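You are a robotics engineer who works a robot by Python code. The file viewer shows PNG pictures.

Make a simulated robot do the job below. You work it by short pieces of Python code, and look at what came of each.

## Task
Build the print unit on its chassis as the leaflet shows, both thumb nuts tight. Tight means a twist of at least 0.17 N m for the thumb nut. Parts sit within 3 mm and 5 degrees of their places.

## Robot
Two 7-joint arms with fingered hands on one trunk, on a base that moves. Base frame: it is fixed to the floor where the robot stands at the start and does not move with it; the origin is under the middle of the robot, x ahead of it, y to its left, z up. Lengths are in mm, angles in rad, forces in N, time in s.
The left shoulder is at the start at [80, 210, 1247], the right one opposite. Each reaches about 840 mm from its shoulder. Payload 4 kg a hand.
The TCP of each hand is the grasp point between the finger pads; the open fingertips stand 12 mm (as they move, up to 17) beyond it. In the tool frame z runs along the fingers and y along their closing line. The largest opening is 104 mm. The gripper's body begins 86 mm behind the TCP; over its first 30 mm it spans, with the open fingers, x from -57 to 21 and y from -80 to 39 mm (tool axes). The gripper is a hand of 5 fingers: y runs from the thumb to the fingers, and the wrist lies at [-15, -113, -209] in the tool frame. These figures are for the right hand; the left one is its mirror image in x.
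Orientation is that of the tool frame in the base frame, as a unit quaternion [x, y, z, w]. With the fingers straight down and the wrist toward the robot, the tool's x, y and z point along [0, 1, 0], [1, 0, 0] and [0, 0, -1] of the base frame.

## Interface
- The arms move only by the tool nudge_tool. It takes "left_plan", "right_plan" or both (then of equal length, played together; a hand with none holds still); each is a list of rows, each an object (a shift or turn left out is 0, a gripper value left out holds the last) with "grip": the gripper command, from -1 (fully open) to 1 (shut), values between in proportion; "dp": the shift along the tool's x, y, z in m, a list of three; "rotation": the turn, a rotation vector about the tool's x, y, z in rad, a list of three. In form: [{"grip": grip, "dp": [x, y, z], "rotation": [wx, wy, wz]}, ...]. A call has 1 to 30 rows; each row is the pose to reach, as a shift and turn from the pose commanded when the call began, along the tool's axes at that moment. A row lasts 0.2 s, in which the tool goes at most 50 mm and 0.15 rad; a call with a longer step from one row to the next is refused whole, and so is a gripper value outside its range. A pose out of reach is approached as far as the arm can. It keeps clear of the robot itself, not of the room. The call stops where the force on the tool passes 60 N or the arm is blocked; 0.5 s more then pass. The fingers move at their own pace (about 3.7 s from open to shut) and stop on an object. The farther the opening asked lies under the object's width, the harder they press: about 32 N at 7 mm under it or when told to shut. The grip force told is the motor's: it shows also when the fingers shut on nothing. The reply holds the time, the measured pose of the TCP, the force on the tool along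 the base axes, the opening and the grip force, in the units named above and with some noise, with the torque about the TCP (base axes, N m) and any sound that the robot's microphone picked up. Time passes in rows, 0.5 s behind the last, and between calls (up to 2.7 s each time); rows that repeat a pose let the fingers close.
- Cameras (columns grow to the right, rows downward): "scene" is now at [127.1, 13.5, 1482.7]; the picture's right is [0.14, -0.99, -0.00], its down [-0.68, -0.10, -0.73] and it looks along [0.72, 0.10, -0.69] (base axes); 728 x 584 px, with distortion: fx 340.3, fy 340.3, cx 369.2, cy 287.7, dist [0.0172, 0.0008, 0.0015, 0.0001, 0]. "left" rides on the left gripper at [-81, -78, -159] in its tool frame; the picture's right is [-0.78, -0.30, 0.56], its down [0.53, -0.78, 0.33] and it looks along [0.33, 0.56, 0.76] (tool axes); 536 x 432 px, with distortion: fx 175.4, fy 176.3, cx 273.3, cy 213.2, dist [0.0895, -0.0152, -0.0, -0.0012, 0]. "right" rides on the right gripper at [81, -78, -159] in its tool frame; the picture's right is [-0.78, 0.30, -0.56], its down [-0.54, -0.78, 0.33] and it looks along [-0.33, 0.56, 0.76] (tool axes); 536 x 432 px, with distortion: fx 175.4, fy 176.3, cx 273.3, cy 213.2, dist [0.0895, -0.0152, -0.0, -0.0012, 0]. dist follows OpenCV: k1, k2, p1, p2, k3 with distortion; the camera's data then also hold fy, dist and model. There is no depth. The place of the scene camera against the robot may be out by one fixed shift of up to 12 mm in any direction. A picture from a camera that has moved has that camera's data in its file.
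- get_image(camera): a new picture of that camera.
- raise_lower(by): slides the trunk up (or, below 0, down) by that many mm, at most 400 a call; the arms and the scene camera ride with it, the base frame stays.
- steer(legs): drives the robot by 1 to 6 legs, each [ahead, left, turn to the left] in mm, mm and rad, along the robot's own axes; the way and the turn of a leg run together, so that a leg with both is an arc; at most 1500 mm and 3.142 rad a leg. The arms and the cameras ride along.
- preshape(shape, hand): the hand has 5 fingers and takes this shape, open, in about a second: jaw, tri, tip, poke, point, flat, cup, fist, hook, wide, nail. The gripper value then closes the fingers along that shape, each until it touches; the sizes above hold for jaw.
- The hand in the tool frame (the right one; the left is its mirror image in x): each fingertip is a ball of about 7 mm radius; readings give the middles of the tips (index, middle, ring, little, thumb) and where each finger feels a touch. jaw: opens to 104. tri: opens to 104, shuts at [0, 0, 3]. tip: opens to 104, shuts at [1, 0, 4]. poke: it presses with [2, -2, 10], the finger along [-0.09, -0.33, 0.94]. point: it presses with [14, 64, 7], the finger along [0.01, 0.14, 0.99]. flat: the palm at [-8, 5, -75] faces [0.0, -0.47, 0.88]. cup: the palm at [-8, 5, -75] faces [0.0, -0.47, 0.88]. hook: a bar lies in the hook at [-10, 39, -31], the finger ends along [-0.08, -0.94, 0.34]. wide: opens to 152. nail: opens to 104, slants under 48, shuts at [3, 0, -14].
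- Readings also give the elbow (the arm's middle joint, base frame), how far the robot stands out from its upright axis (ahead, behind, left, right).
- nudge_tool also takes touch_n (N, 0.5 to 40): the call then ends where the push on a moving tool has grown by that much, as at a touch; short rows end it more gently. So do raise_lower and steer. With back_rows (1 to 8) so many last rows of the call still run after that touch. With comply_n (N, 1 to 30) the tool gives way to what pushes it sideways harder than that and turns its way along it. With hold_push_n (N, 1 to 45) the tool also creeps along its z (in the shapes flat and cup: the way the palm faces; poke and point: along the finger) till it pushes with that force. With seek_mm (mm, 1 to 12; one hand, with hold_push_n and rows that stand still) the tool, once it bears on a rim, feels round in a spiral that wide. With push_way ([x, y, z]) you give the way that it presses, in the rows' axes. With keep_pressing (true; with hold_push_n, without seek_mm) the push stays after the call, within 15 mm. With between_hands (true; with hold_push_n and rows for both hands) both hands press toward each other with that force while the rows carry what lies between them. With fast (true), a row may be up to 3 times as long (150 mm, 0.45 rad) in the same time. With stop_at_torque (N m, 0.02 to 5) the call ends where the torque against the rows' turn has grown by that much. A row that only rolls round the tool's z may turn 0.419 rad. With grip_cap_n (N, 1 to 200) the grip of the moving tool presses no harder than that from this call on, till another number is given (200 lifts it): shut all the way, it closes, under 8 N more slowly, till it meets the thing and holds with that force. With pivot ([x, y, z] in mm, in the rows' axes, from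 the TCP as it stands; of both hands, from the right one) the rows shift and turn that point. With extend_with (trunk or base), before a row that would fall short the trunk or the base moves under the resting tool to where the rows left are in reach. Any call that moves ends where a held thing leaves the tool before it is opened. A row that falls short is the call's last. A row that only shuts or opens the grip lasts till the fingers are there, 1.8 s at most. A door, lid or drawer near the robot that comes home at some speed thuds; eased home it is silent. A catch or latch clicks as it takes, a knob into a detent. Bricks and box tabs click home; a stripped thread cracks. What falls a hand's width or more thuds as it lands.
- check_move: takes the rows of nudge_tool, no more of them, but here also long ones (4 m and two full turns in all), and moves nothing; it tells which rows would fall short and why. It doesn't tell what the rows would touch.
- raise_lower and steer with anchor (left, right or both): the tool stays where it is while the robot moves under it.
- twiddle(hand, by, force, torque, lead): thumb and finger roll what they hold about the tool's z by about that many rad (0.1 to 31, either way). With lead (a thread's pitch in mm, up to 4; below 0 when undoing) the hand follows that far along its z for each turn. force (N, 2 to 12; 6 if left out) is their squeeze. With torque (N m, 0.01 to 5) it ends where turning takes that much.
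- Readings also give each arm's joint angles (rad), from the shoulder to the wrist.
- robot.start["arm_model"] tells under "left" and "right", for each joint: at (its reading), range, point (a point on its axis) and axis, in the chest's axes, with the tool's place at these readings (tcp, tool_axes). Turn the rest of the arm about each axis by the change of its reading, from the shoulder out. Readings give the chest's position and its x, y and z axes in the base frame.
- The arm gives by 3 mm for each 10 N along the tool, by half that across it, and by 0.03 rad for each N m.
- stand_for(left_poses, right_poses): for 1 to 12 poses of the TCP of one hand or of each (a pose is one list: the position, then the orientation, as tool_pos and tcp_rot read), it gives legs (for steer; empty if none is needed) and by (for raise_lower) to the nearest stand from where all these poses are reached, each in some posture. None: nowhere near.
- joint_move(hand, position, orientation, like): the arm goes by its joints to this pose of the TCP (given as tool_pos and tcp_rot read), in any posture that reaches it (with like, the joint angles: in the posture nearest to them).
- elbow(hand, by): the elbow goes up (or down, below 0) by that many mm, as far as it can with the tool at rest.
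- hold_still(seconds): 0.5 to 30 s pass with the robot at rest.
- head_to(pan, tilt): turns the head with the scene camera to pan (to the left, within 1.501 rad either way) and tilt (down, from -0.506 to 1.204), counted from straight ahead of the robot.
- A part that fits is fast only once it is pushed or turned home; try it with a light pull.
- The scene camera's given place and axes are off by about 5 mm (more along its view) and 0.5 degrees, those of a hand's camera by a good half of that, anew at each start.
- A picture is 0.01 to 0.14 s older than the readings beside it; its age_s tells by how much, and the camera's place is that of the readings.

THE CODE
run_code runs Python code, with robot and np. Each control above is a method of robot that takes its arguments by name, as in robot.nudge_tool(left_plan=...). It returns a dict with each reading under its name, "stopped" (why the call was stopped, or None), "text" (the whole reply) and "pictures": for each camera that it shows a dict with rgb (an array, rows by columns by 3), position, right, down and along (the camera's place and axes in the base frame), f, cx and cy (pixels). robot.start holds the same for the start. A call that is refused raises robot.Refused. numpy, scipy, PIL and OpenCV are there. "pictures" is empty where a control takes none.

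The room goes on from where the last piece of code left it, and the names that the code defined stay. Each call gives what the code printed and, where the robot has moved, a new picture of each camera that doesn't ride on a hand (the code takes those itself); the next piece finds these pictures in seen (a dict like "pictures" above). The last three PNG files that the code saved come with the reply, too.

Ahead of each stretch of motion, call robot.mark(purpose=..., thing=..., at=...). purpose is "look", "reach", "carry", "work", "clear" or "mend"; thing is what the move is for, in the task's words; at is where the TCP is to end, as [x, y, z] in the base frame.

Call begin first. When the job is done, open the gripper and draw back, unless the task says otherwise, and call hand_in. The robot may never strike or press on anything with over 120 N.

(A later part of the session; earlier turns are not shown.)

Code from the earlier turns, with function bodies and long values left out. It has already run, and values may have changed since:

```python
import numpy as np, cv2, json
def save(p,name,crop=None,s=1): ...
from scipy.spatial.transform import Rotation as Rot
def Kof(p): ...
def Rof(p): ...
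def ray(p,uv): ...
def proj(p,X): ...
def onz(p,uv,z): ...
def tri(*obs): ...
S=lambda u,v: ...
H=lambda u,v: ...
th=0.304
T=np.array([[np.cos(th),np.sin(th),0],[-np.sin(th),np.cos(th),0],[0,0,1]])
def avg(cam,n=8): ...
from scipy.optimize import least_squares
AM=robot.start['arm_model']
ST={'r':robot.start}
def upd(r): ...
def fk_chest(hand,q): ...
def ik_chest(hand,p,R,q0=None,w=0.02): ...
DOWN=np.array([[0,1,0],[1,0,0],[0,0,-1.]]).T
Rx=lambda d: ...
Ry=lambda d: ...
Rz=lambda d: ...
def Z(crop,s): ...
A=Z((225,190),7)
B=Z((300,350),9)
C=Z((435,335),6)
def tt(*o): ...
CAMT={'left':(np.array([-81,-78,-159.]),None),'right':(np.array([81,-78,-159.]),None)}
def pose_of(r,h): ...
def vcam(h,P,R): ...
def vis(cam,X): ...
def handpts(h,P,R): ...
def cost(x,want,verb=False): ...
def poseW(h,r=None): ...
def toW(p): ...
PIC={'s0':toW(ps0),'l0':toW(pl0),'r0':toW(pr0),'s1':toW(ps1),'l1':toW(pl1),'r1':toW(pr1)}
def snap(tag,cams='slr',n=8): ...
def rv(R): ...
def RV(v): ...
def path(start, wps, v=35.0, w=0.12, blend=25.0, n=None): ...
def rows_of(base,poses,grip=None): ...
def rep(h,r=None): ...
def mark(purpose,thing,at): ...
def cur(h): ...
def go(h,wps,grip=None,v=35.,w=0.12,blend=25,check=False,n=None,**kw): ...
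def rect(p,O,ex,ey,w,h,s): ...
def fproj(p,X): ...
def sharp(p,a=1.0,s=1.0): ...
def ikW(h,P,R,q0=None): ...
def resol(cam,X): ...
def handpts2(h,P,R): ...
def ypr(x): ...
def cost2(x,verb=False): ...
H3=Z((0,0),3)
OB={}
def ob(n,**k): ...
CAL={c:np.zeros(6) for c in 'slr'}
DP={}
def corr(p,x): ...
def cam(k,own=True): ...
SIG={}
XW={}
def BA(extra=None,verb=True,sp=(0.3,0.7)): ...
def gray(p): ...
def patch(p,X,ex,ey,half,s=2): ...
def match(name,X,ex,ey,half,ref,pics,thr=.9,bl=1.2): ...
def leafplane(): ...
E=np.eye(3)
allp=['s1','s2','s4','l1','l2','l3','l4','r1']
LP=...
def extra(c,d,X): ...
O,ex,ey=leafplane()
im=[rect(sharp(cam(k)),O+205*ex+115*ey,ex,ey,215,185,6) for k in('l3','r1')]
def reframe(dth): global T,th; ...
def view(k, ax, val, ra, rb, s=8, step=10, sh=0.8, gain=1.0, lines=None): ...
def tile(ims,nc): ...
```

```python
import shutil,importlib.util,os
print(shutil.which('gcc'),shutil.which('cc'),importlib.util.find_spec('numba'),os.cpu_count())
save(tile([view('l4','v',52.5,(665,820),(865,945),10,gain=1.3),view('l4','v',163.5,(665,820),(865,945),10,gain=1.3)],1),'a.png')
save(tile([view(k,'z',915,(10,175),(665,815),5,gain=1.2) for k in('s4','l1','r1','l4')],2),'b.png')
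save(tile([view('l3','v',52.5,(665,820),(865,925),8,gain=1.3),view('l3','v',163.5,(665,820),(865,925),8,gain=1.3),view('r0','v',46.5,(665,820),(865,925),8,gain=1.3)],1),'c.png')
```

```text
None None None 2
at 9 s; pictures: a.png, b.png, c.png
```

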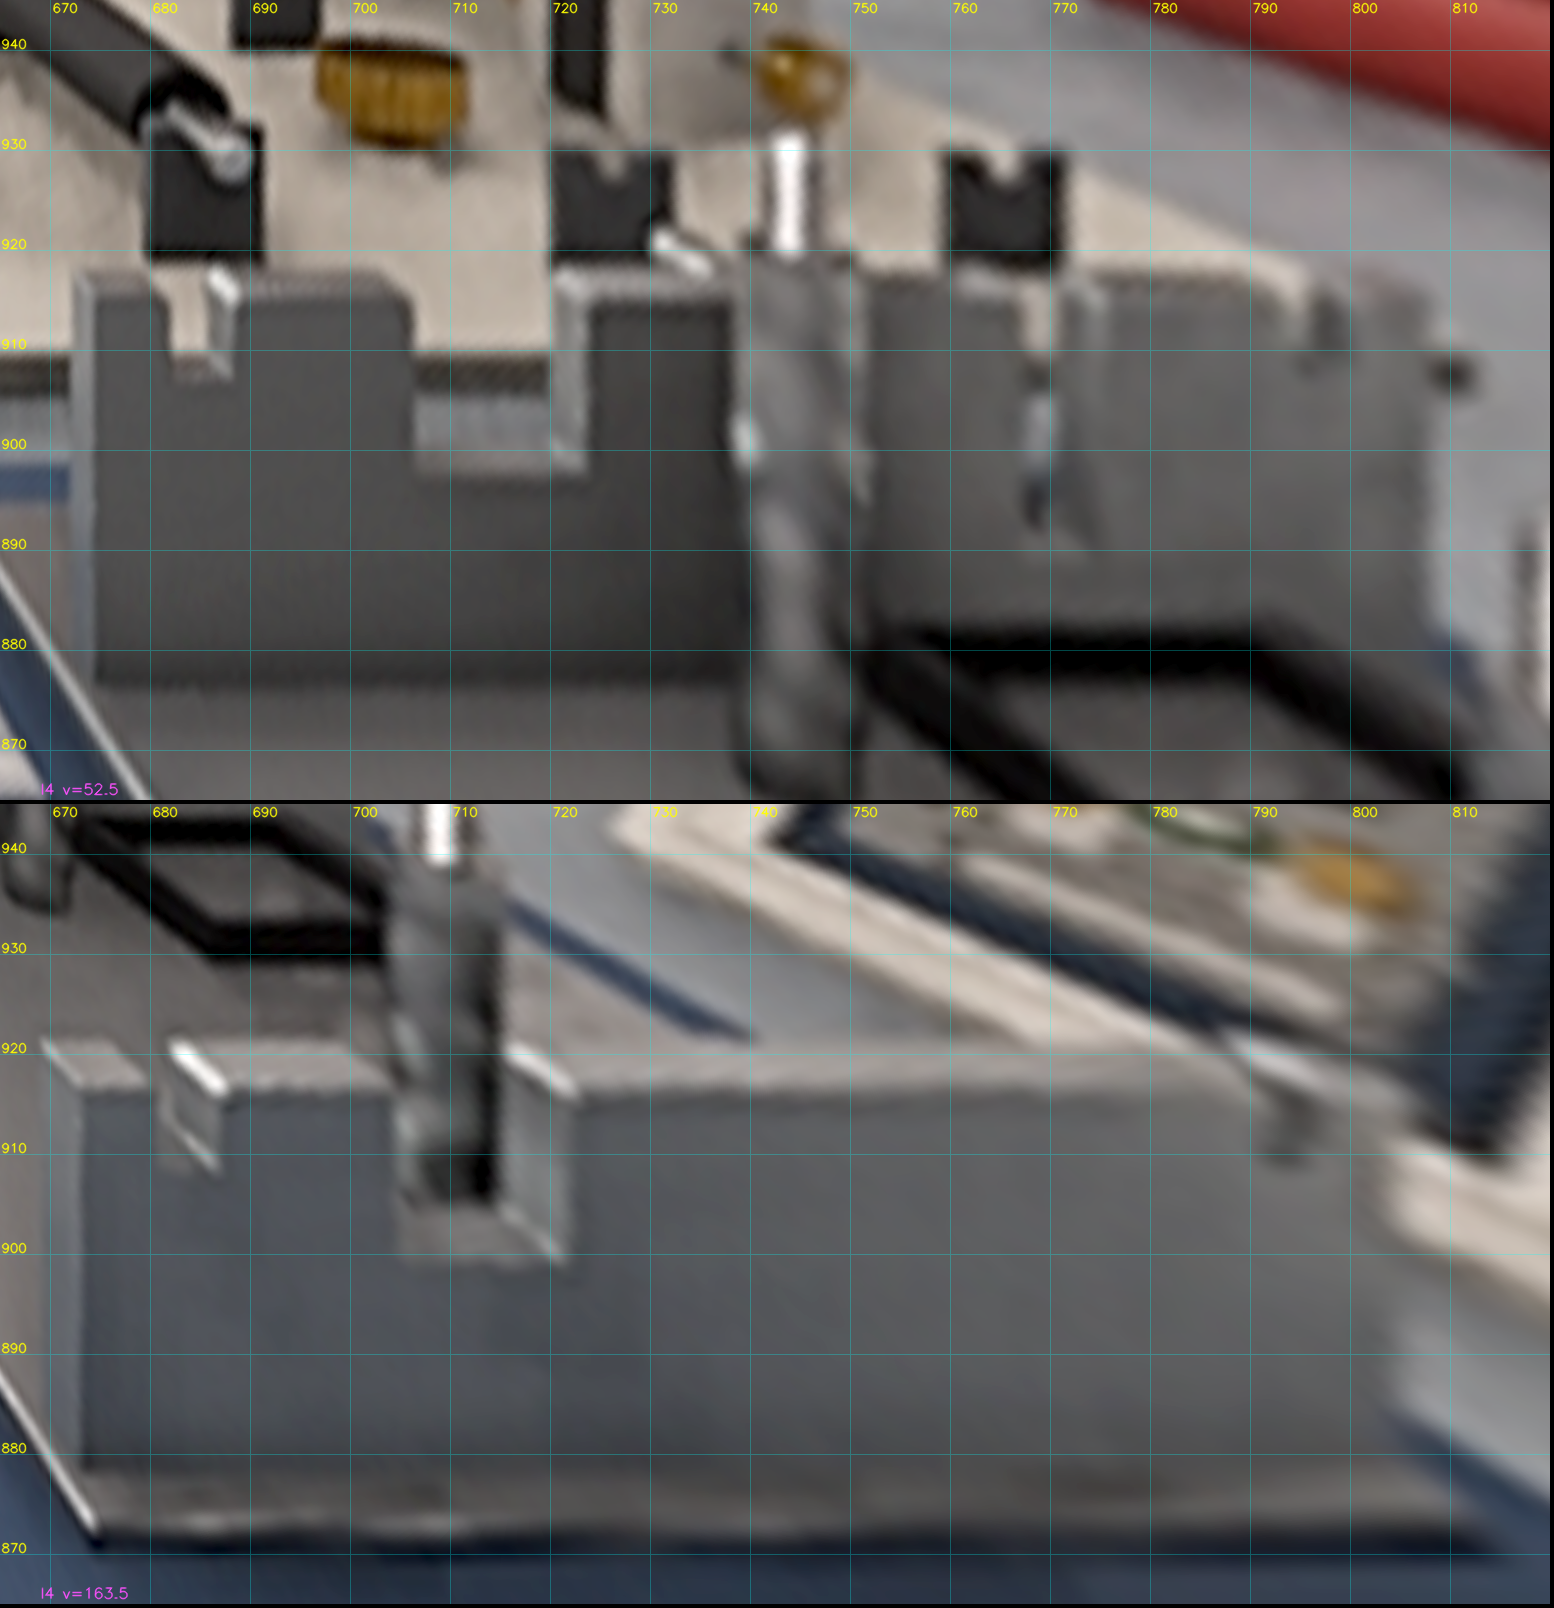

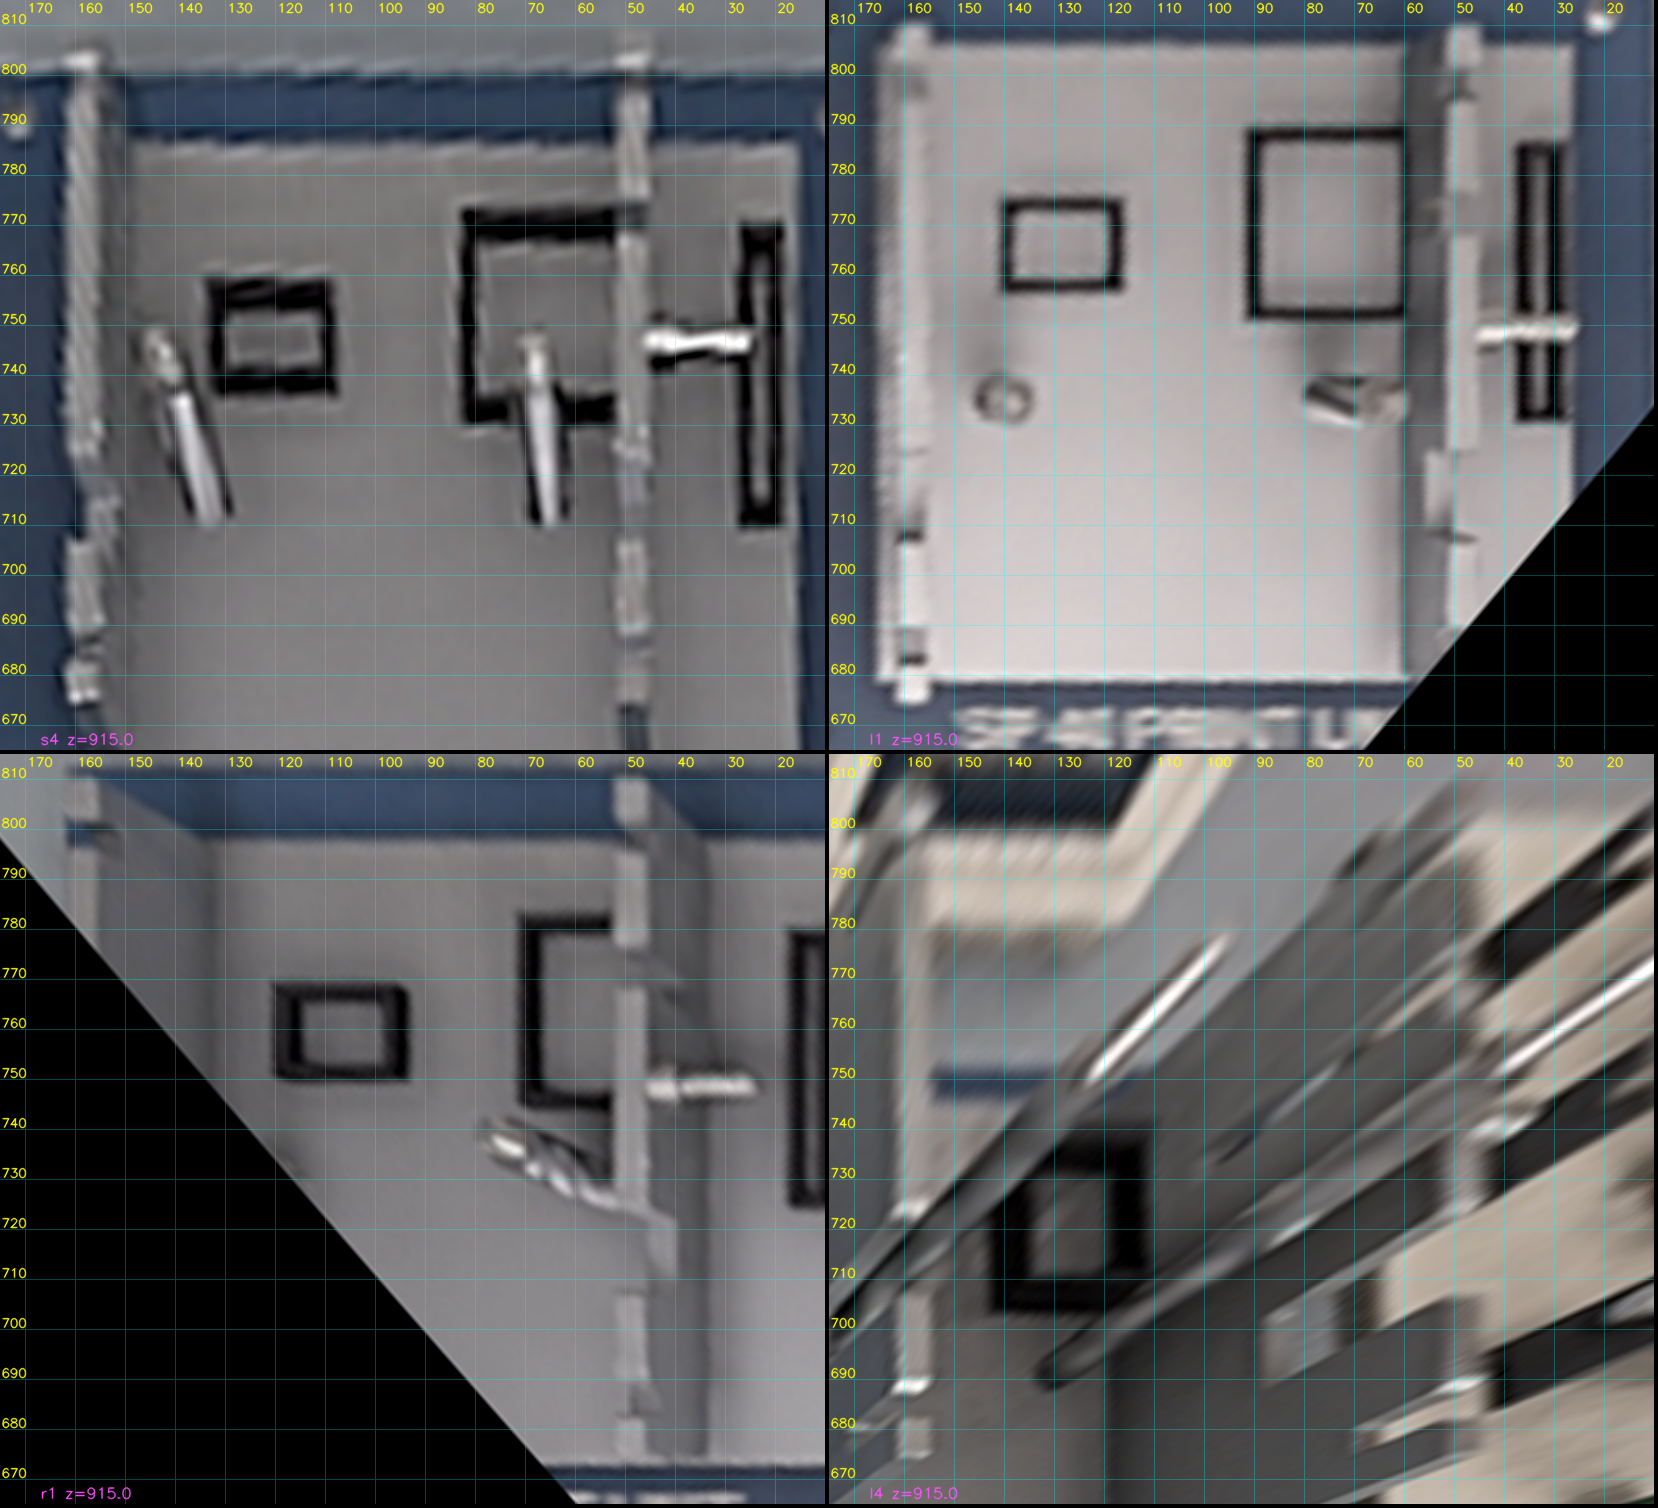

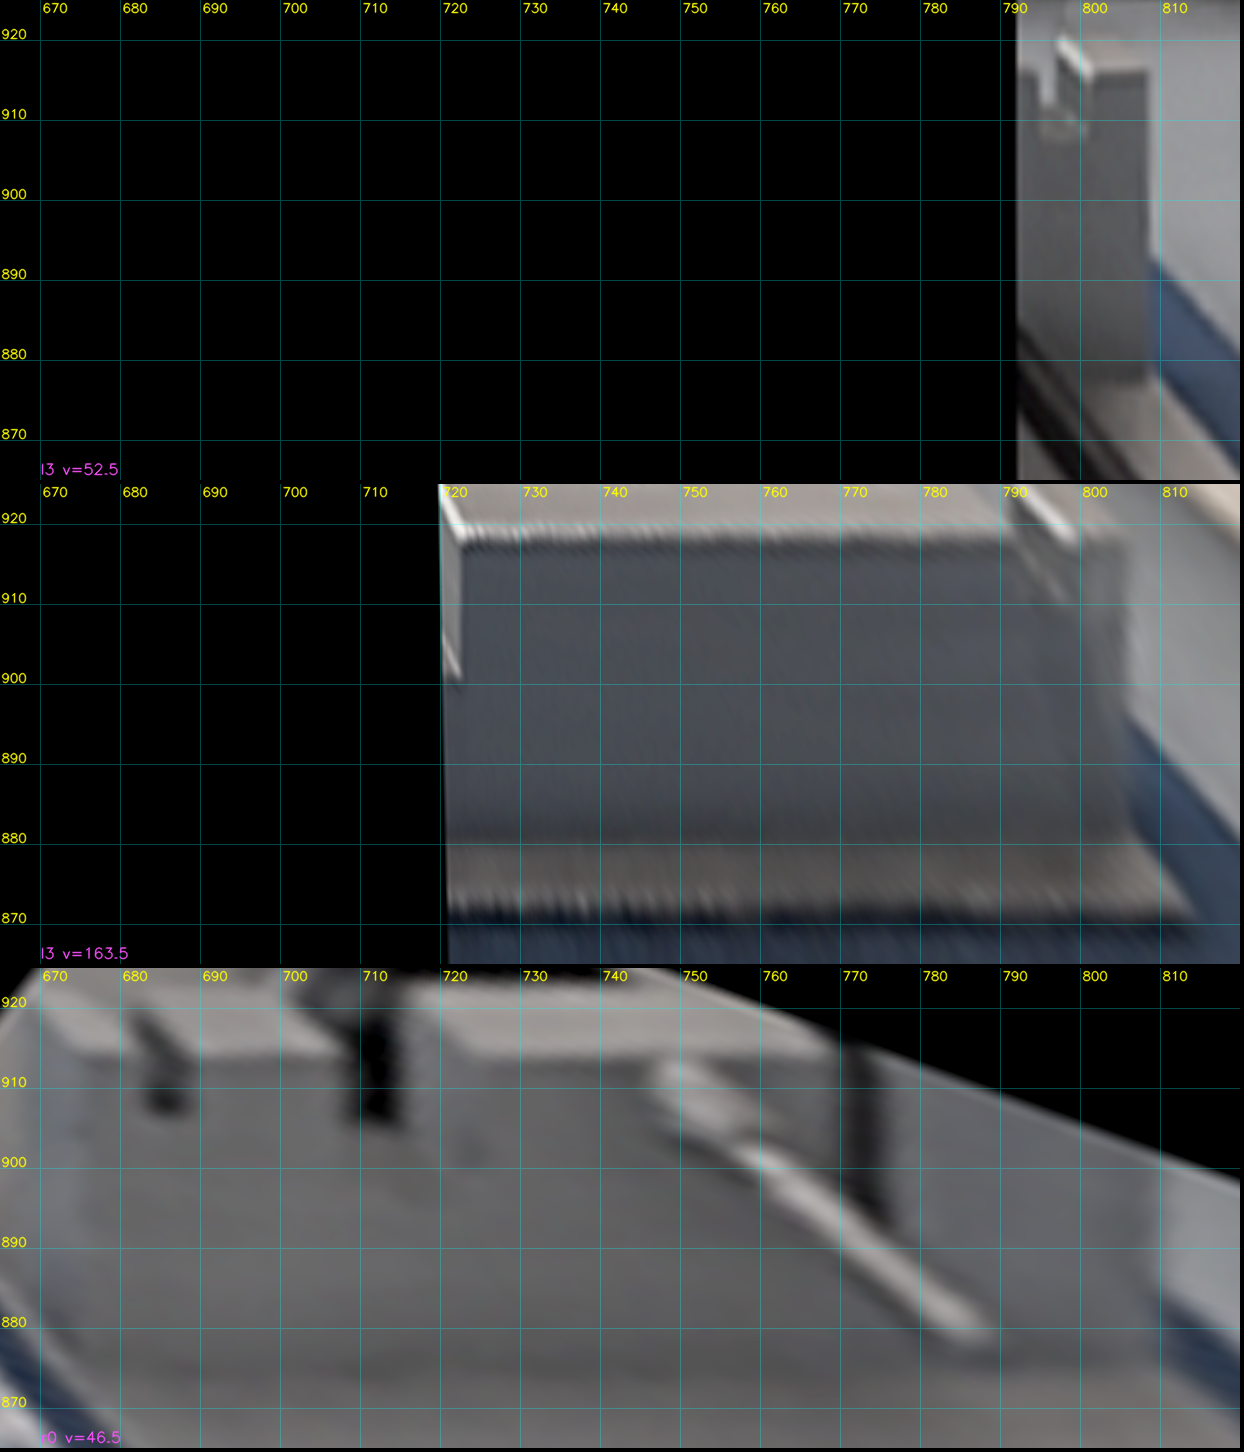

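```python
save(tile([view(k,'z',903,(-200,-80),(790,890),6,gain=1.2) for k in('s4','r1','s0','l0')],2),'a.png')
save(view('s4','z',875,(-365,-50),(630,910),5,gain=1.1,step=20),'b.png')
save(sharp(PIC['r0']),'c.png',(100,35,265,180),9)
```

```text
at 9 s; pictures: a.png, b.png, c.png
```

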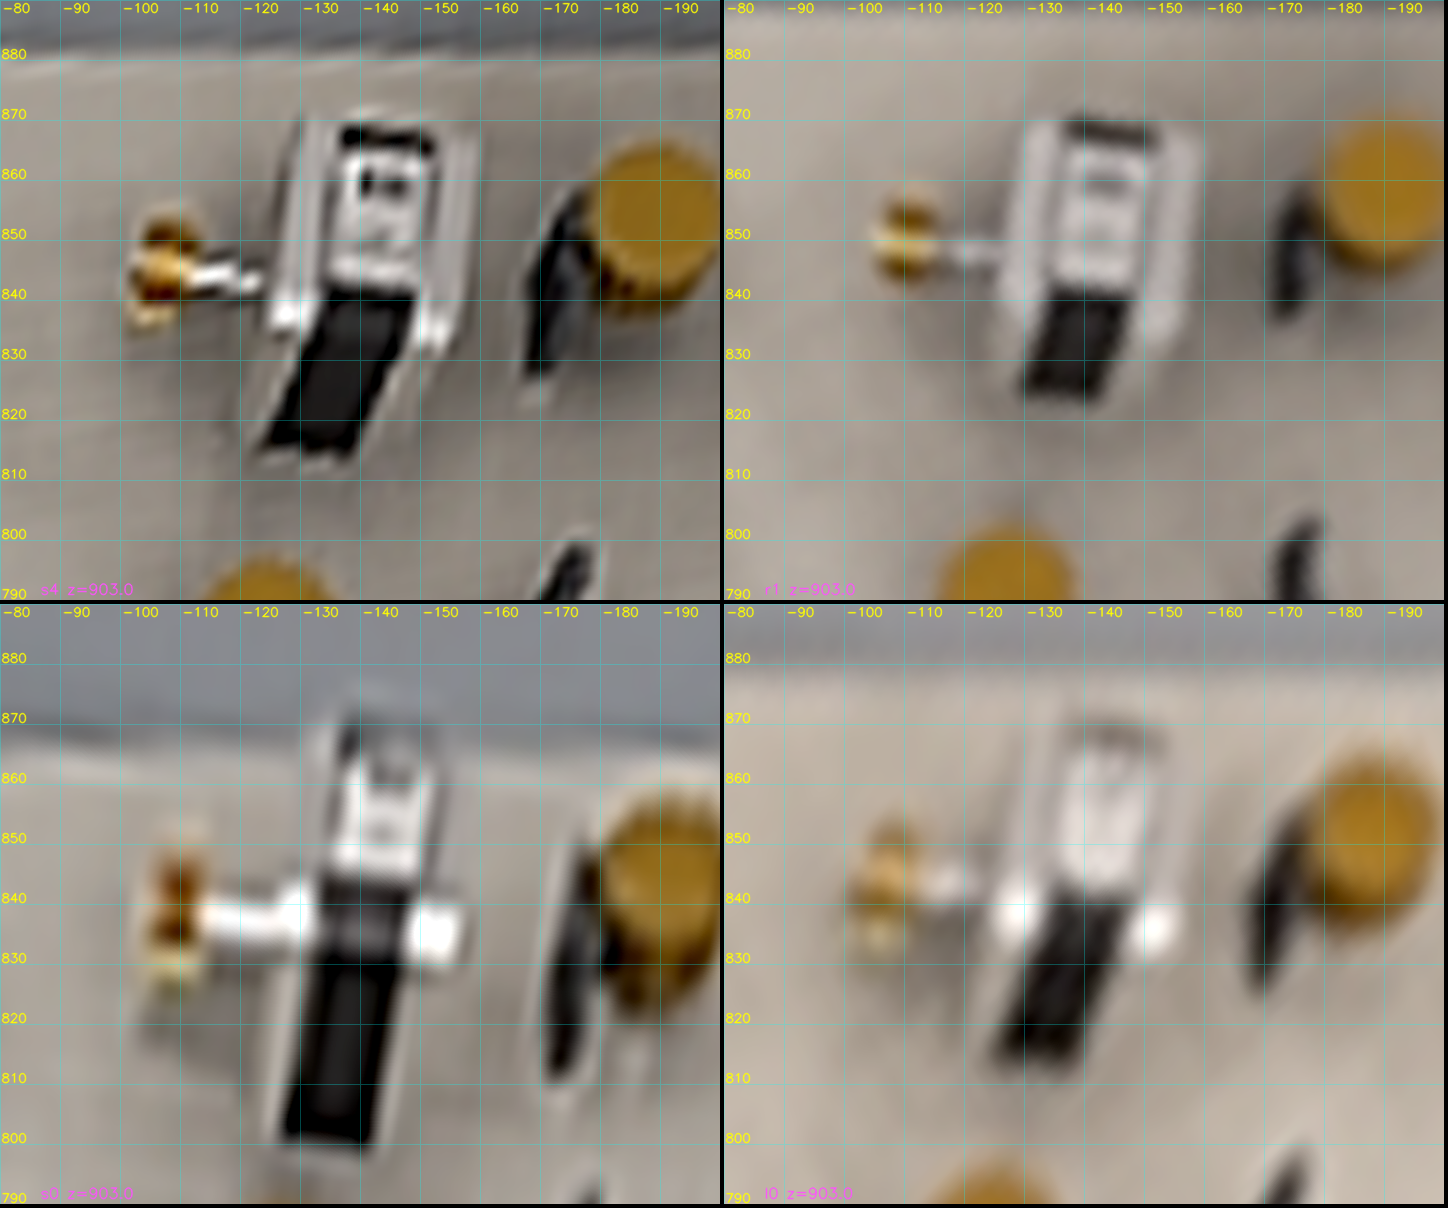

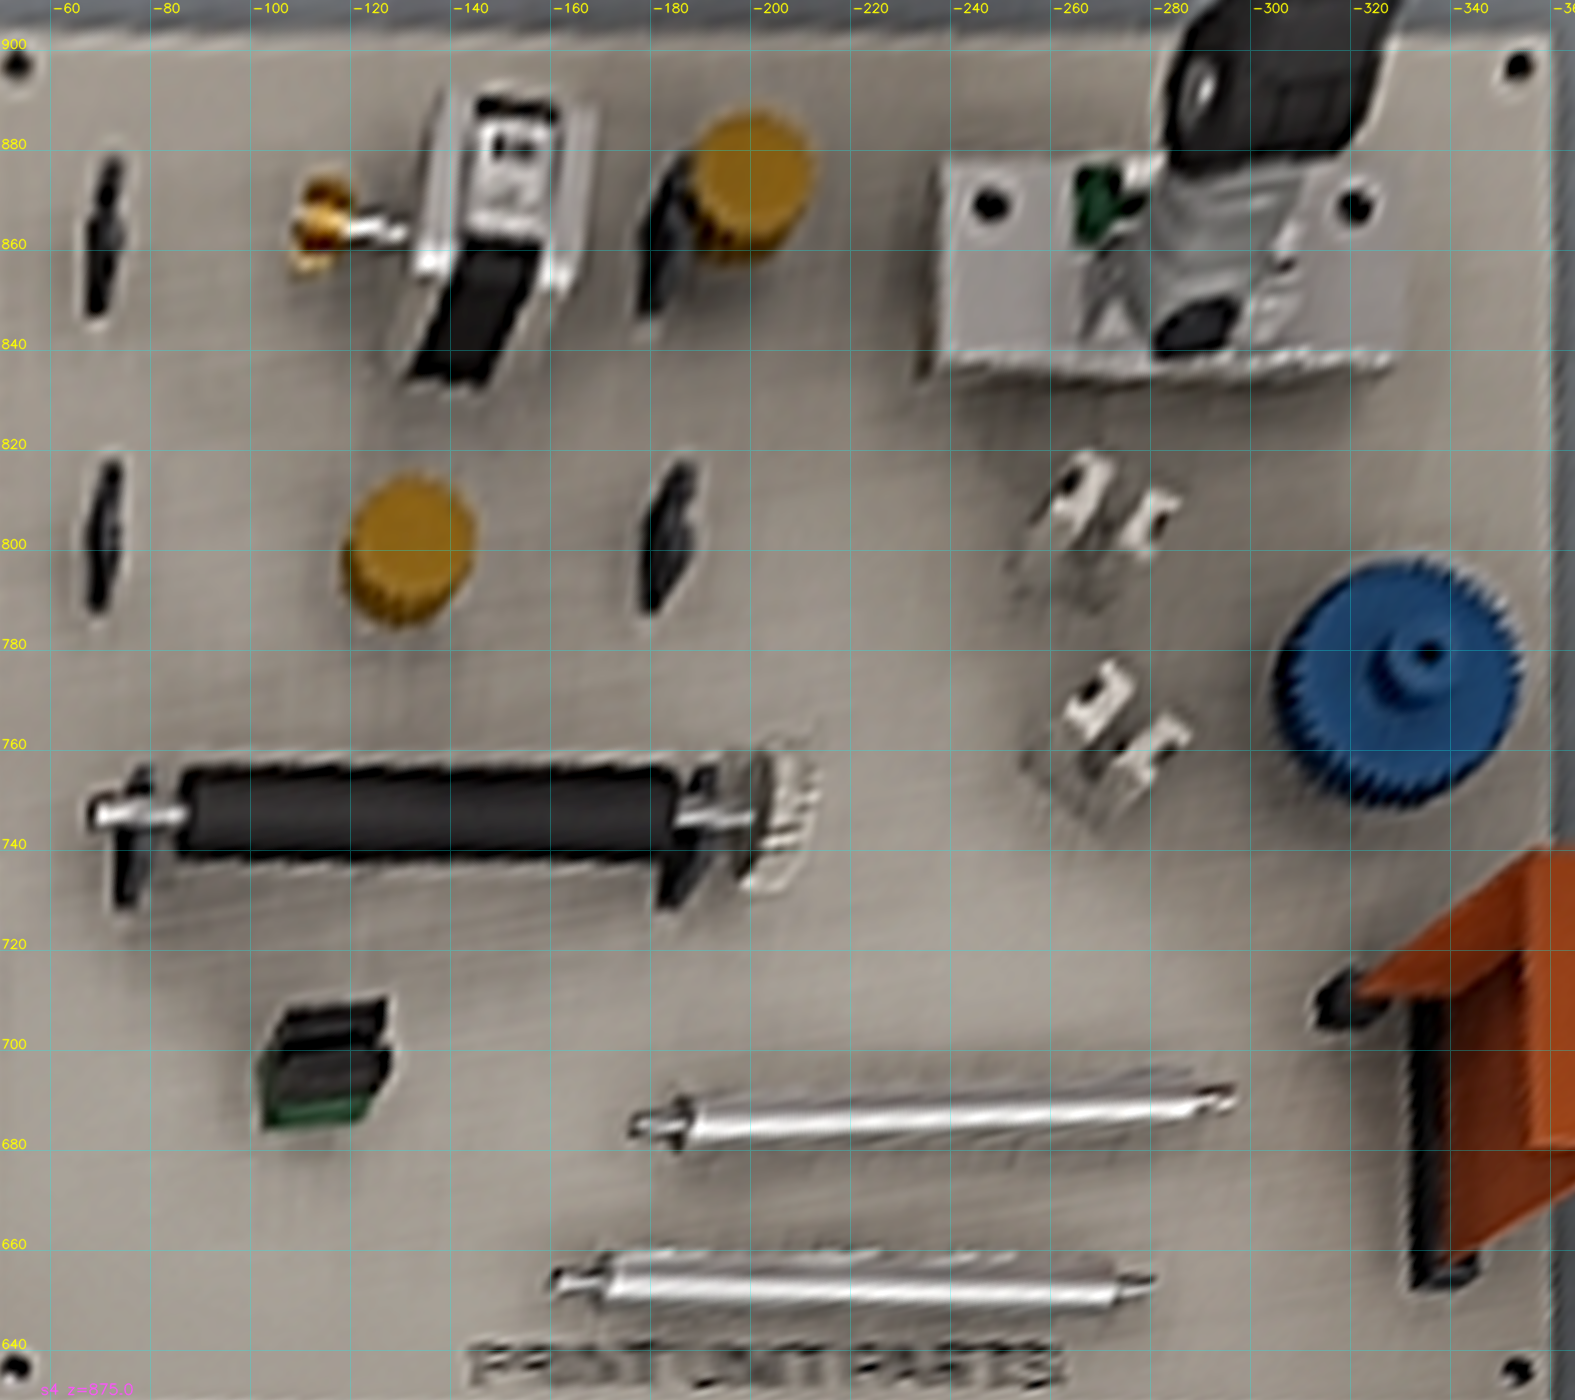

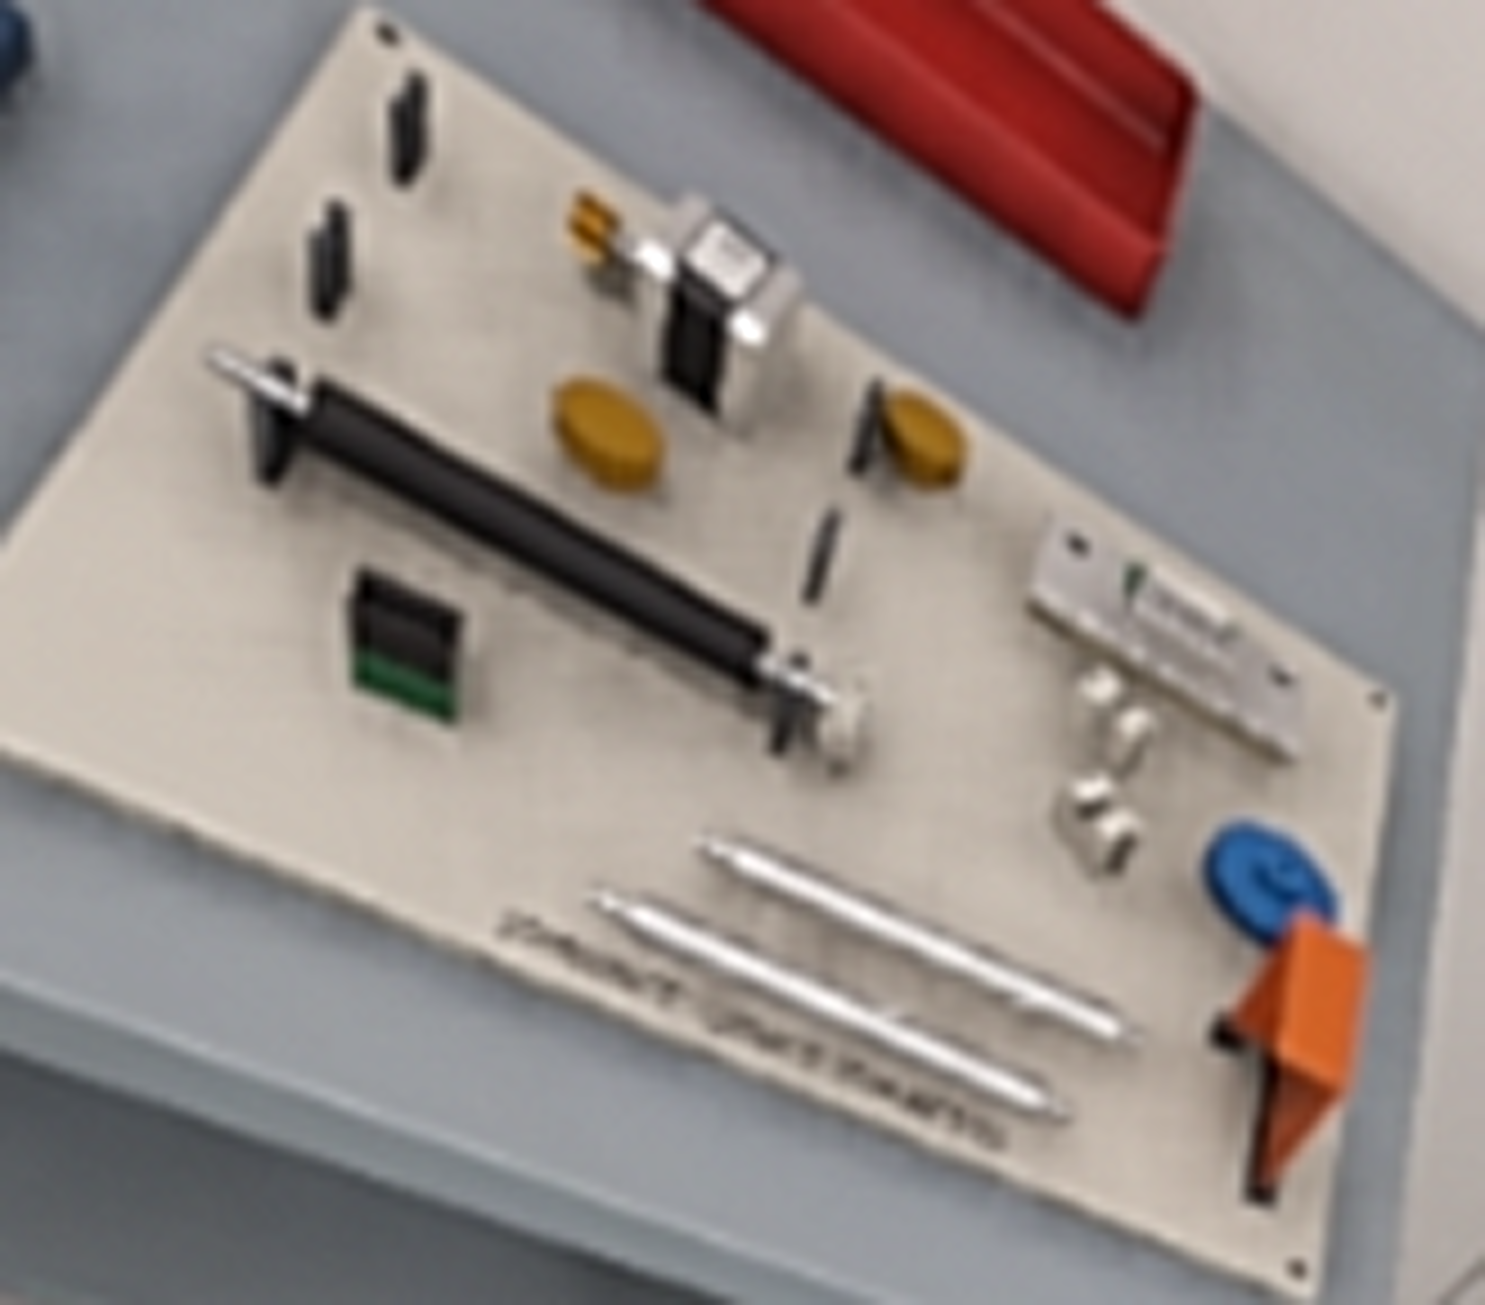

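```python
mark('reach','motor',[852,-146,896])
r=upd(robot.preshape(shape='tip',hand='right'));print(r['text'])
snap('5','sr',10)
save(sharp(PIC['r5']),'a.png',(220,150,420,350),5);save(sharp(PIC['s5']),'b.png',(510,250,670,410),6)
```

```text
clock: 10.0
left_tool_pos: [653.0, 477.4, 935.0]
left_tcp_rot: [0.791, 0.535, 0.218, 0.202]
left_wrist_force: [-1.0, -0.5, 0.2]
left_moment: [0.02, 0.02, 0.03]
left_width: 103.6
left_grip_force: 0.2
left_shape: jaw
left_fingertips: [[-5.9, 58.5, 3.3], [10.9, 58.9, 4.4], [27.9, 60.1, -0.1], [42.9, 57.7, -18.8], [0.8, -58.6, 1.8]]
left_joint angles: [1.288, 0.059, -0.717, 1.798, 1.175, -1.299, -1.307]
left_elbow: [272.6, 330.4, 946.3]
right_tool_pos: [762.9, 65.8, 1110.5]
right_tcp_rot: [0.587, 0.809, -0.001, 0.0]
right_wrist_force: [-0.2, 0.4, 0.1]
right_moment: [0.0, -0.02, -0.03]
right_width: 103.3
right_grip_force: 0.0
right_shape: tip
right_fingertips: [[1.4, 58.3, 3.2], [-9.3, -4.0, -45.9], [-25.0, -7.6, -52.5], [-36.5, -9.1, -56.8], [0.3, -59.0, 1.6]]
right_joint angles: [0.679, 1.061, -0.81, 2.075, 0.726, -2.014, 0.689]
right_elbow: [648.3, -174.4, 1088.6]
trunk travel left (down, up): [-622.0, 218.0]
robot x, y, heading: [272.6, 101.1, 0.315]
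stands out: [543.0, 270.0, 427.0, 454.0]
chest position: [274.7, 105.5, 1246.9]
chest axes: [[0.9513, 0.3084, -0.002], [-0.3084, 0.9513, 0.0001], [0.002, 0.0005, 1.0]]
head pan, tilt: [0.143, 0.756]
at 10 s; pictures: scene, a.png, b.png
```

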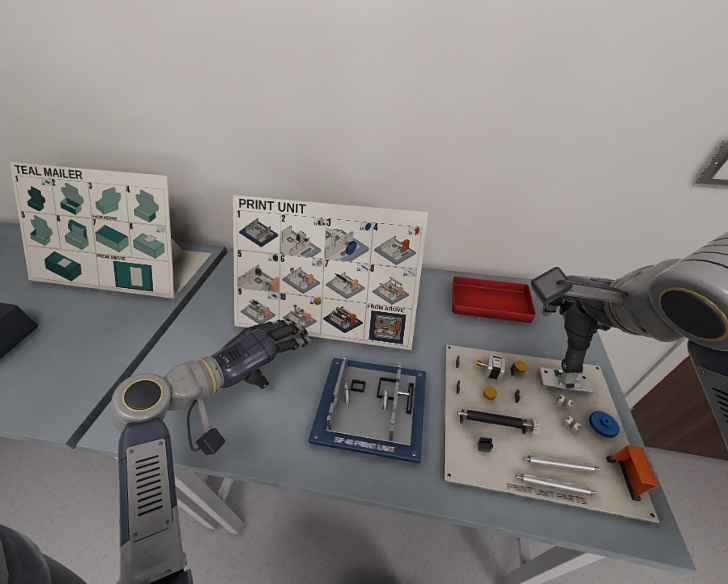

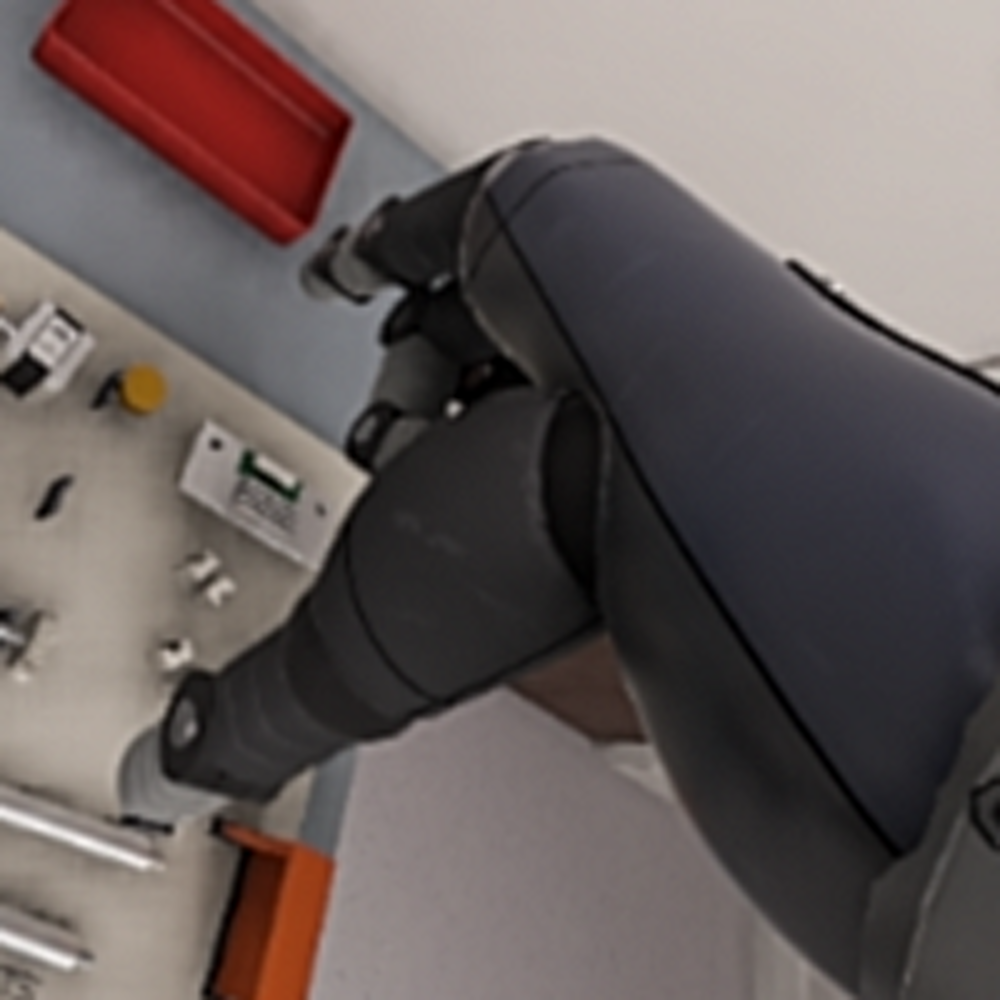

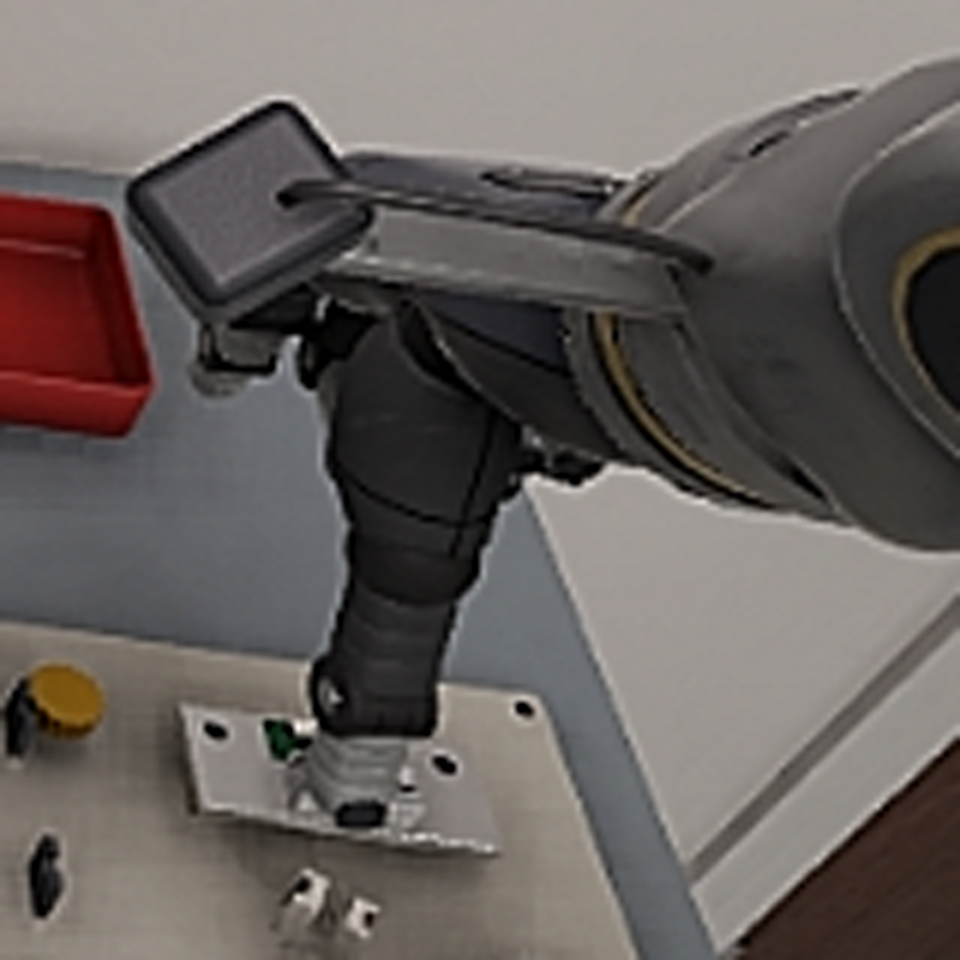

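```python
def ikS(h,P,R,q0,sh=(0,0,0)): 
    q,e,a,pts=ikW(h,np.array(P)-sh,R,q0);return q,e,a,pts+sh
lean=20
Rpl=Rx(-lean)@DOWN;print(Rpl@[0,0,-1])
Rpk=Rz(171.7)@Rpl
for sh in [(0,0,0),(0,0,-80),(40,0,-50),(70,0,-50),(40,0,0)]:
    q=ST['r']['right_joint angles']
    for p,R in path(cur('right'),[(np.array([852,-145,960]),Rpk),(np.array([852,-145,899]),Rpk)],n=14):
        q,e,a,pts=ikS('right',p,R,q,sh)
    print(sh,q.round(2),round(e,1),round(a,3),pts[3].round(),pts[5].round())
go('right',[(np.array([852,-145,960]),Rpk),(np.array([852,-145,899]),Rpk)],check=True,n=30)
def posebase(P,R): return np.r_[T.T@np.array(P,float),Rot.from_matrix(T.T@R).as_quat()].round(4).tolist()
print(robot.stand_for(right_poses=[posebase([852,-145,899],Rpk),posebase([852,-145,960],Rpk),posebase([772,72,905],Rpl),posebase([650,-220,880],DOWN),posebase([715,158,925],Rz(90)@DOWN),posebase([765,-322,885],DOWN)])['text'])
```

```text
[0.    0.342 0.94 ]
(0, 0, 0) [ 0.18  1.28 -1.2   0.23  1.58 -1.93 -3.  ] 4.6 0.028 [ 652. -253. 1155.] [ 947. -217. 1105.]
(0, 0, -80) [ 0.22  1.47 -1.64  0.3   2.08 -2.01 -2.93] 0.1 0.001 [ 662. -268. 1138.] [ 956. -218. 1101.]
(40, 0, -50) [ 0.41  1.41 -1.66  0.68  2.09 -1.87 -2.79] 0.0 0.0 [ 679. -323. 1152.] [ 956. -218. 1101.]
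(70, 0, -50) [ 0.53  1.41 -1.67  0.9   2.1  -1.81 -2.69] 0.0 0.0 [ 692. -352. 1152.] [ 956. -218. 1101.]
(40, 0, 0) [ 0.37  1.31 -1.62  0.58  1.99 -1.83 -2.86] 0.0 0.0 [ 678. -309. 1171.] [ 956. -218. 1101.]
30 right hand would fall short: row 29, 30 (row 29: joint 6, 7 at its end (1 is at the shoulder); short by 12.0 mm and 0.0 rad; another posture of the arm reaches the last pose; with extend_with the robot looks for a place from which the rows are in reach)
right fingertips at the last pose, as now bent (base frame): [[799.0, 104.0, 896.0], [862.0, 106.0, 945.0], [863.0, 119.0, 957.0], [863.0, 129.0, 965.0], [915.0, 122.0, 897.0]]
legs: [[150.0, 75.0, 0.0]]
by: 0.0
at 10 s; pictures: scene
```

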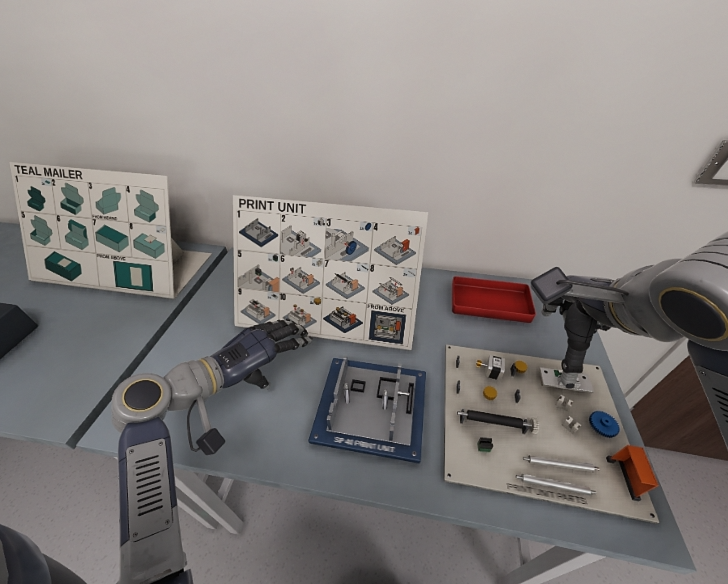

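```python
JOB=[('mpk',(852,-145,899),Rpk,[.4,1.4,-1.6,.7,2.1,-1.8,-2.7]),('mpl',(772,72,905),Rpl,None),('mpl+',(772,72,970),Rpl,None),('gpk',(765,-322,885),Rx(-40)@DOWN,None),('gpl',(749,33,910),Rx(50)@DOWN,None),
('cpk',(680,-335,930),Rz(90)@DOWN,None),('cpl',(760,25,990),Rz(90)@DOWN,None),('spk',(695,-112,885),DOWN,None),('bpl',(715,158,920),DOWN,None),('bpl90',(715,158,920),Rz(90)@DOWN,None),('rod',(653,-221,875),DOWN,None),('rodpl',(685,103,940),DOWN,None),('nut',(735,140,960),DOWN,None)]
for sh in [(45,0,-30),(45,60,-30),(45,60,-70),(60,100,-50),(80,100,-50)]:
    print(sh)
    for n,p,R,q0 in JOB:
        q,e,a,pts=ikS('right',p,R,q0,sh);lo,hi=np.array(AM['right']['range']).T;m=np.minimum(q-lo,hi-q)
        print('   ',n,round(e,1),'margin',m.min().round(2),m.argmin()+1,pts[3].round(),end=';' if n not in('gpk','spk','nut') else '\n')
    q,e,a,pts=ikS('left',*cur('left'),None,sh);print('    left',q.round(2),round(e,1),pts[3].round())
```

```text
(45, 0, -30)
    mpk 0.0 margin 0.16 6 [ 681. -324. 1159.];    mpl 0.0 margin 0.31 6 [ 716. -154. 1189.];    mpl+ 0.0 margin 0.28 6 [ 716. -156. 1247.];    gpk 0.0 margin 0.54 4 [ 384. -176.  919.]
    gpl 0.0 margin 0.56 4 [ 357. -166.  924.];    cpk 0.0 margin 0.27 1 [ 396. -470. 1112.];    cpl 0.0 margin 0.61 6 [ 644. -331. 1079.];    spk 0.0 margin 0.28 4 [ 333. -166.  930.]
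    bpl 0.0 margin 0.35 6 [ 708. -136. 1159.];    bpl90 0.0 margin 0.76 6 [ 651. -228. 1031.];    rod 0.0 margin 0.19 4 [ 296. -121.  951.];    rodpl 0.0 margin 0.32 6 [ 718. -169. 1201.];    nut 0.0 margin 0.36 6 [ 717. -159. 1195.]
    left [ 1.07 -0.03 -0.36  1.97  1.16 -1.47 -1.27] 0.0 [393. 210. 918.]
(45, 60, -30)
    mpk 0.0 margin 0.08 7 [ 670. -285. 1165.];    mpl 0.0 margin 0.32 6 [ 717. -153. 1191.];    mpl+ 0.0 margin 0.29 6 [ 716. -155. 1251.];    gpk 0.0 margin 0.57 4 [ 396. -120.  917.]
    gpl 0.0 margin 0.54 4 [358. -96. 924.];    cpk 0.0 margin 0.27 1 [ 396. -417. 1133.];    cpl 0.0 margin 0.58 6 [ 613. -313. 1082.];    spk 0.0 margin 0.25 4 [331. -90. 932.]
    bpl 0.0 margin 0.35 6 [ 714. -134. 1161.];    bpl90 0.0 margin 0.72 6 [ 631. -220. 1025.];    rod 0.0 margin 0.27 4 [344. -65. 933.];    rodpl 0.0 margin 0.33 6 [ 715. -171. 1199.];    nut 0.0 margin 0.36 6 [ 717. -159. 1197.]
    left [ 0.99 -0.17 -0.45  2.08  1.04 -1.34 -1.24] 0.0 [368. 238. 925.]
(45, 60, -70)
    mpk 0.0 margin 0.08 6 [ 669. -293. 1150.];    mpl 0.0 margin 0.31 6 [ 718. -153. 1190.];    mpl+ 0.0 margin 0.26 6 [ 711. -159. 1238.];    gpk 0.0 margin 0.5 4 [ 415. -144.  877.]
    gpl 0.0 margin 0.45 4 [ 378. -111.  880.];    cpk 0.0 margin 0.28 1 [ 396. -422. 1115.];    cpl 0.0 margin 0.55 6 [ 627. -317. 1071.];    spk 0.0 margin 0.18 4 [ 370. -107.  881.]
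    bpl 0.0 margin 0.35 6 [ 719. -131. 1168.];    bpl90 0.0 margin 0.68 6 [ 652. -222. 1013.];    rod 0.0 margin 0.19 4 [373. -87. 883.];    rodpl 0.0 margin 0.32 6 [ 715. -171. 1200.];    nut 0.0 margin 0.35 6 [ 717. -159. 1194.]
    left [ 1.01 -0.08 -0.51  2.16  1.02 -1.39 -1.06] 0.0 [382. 261. 879.]
(60, 100, -50)
    mpk 0.0 margin 0.05 7 [ 667. -275. 1162.];    mpl 0.0 margin 0.31 6 [ 728. -149. 1197.];    mpl+ 0.0 margin 0.28 6 [ 722. -154. 1250.];    gpk 0.0 margin 0.54 4 [421. -88. 897.]
    gpl 0.0 margin 0.47 4 [377. -53. 904.];    cpk 0.0 margin 0.24 1 [ 402. -382. 1140.];    cpl 0.0 margin 0.54 6 [ 605. -305. 1078.];    spk 0.0 margin 0.18 4 [359. -45. 909.]
    bpl 0.0 margin 0.34 6 [ 731. -125. 1172.];    bpl90 0.0 margin 0.68 6 [ 636. -218. 1016.];    rod 0.0 margin 0.28 4 [396. -45. 902.];    rodpl 0.0 margin 0.32 6 [ 724. -165. 1204.];    nut 0.0 margin 0.35 6 [ 727. -155. 1203.]
    left [ 0.93 -0.27 -0.51  2.21  0.92 -1.3  -1.16] 0.0 [362. 257. 913.]
(80, 100, -50)
    mpk 0.0 margin 0.1 7 [ 672. -293. 1163.];    mpl 0.0 margin 0.3 6 [ 749. -139. 1206.];    mpl+ 0.0 margin 0.26 6 [ 742. -146. 1258.];    gpk 0.0 margin 0.48 4 [429. -71. 898.]
    gpl 0.0 margin 0.41 4 [378. -42. 910.];    cpk 0.0 margin 0.18 1 [ 402. -380. 1144.];    cpl 0.0 margin 0.55 6 [ 615. -311. 1076.];    spk 0.0 margin 0.13 4 [356. -34. 918.]
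    bpl 0.0 margin 0.32 6 [ 753. -111. 1183.];    bpl90 0.0 margin 0.66 4 [ 651. -222. 1014.];    rod 0.0 margin 0.25 4 [402. -37. 905.];    rodpl 0.0 margin 0.3 6 [ 748. -147. 1214.];    nut 0.0 margin 0.34 6 [ 748. -144. 1213.]
    left [ 0.89 -0.35 -0.41  2.26  0.96 -1.33 -1.22] 0.0 [366. 242. 921.]
at 10 s; pictures: none, as the robot has not moved
```

```python
G=lambda w:float(np.clip(1-w/52,-1,1))
r=upd(robot.steer(legs=[[40,0,0]],anchor='left'));rep('left');rep('right');print(r['robot x, y, heading'],r['chest position'])
Pk=np.array([851.5,-145,899.]);hov=Pk-Rpk[:,2]*40
go('right',[(hov+[0,0,25],Rpk),(hov,Rpk)],check=True,n=30)
```

```text
left t 11.7 P [762.6 264.9 935.8] rv [ -3.9 -35.2 -37.7] F [0.5 0.8 0.8] M [-0.01  0.01  0.01] w 103.6 gf 0.1 stop: None
right t 11.7 P [ 788.5 -160.4 1111.3] rv [-0.1  0.1  0.9] F [-0.5  0.1  0.6] M [-0.01 -0.02  0.  ] w 103.8 gf 0.0 stop: None
[311.5, 115.6, 0.315] [310.9, 116.9, 1247.9]
30 every row is in reach
right fingertips at the last pose, as now bent (base frame): [[801.0, 90.0, 934.0], [864.0, 91.0, 983.0], [865.0, 104.0, 996.0], [865.0, 112.0, 1007.0], [918.0, 108.0, 934.0]]
at 12 s; pictures: scene
```

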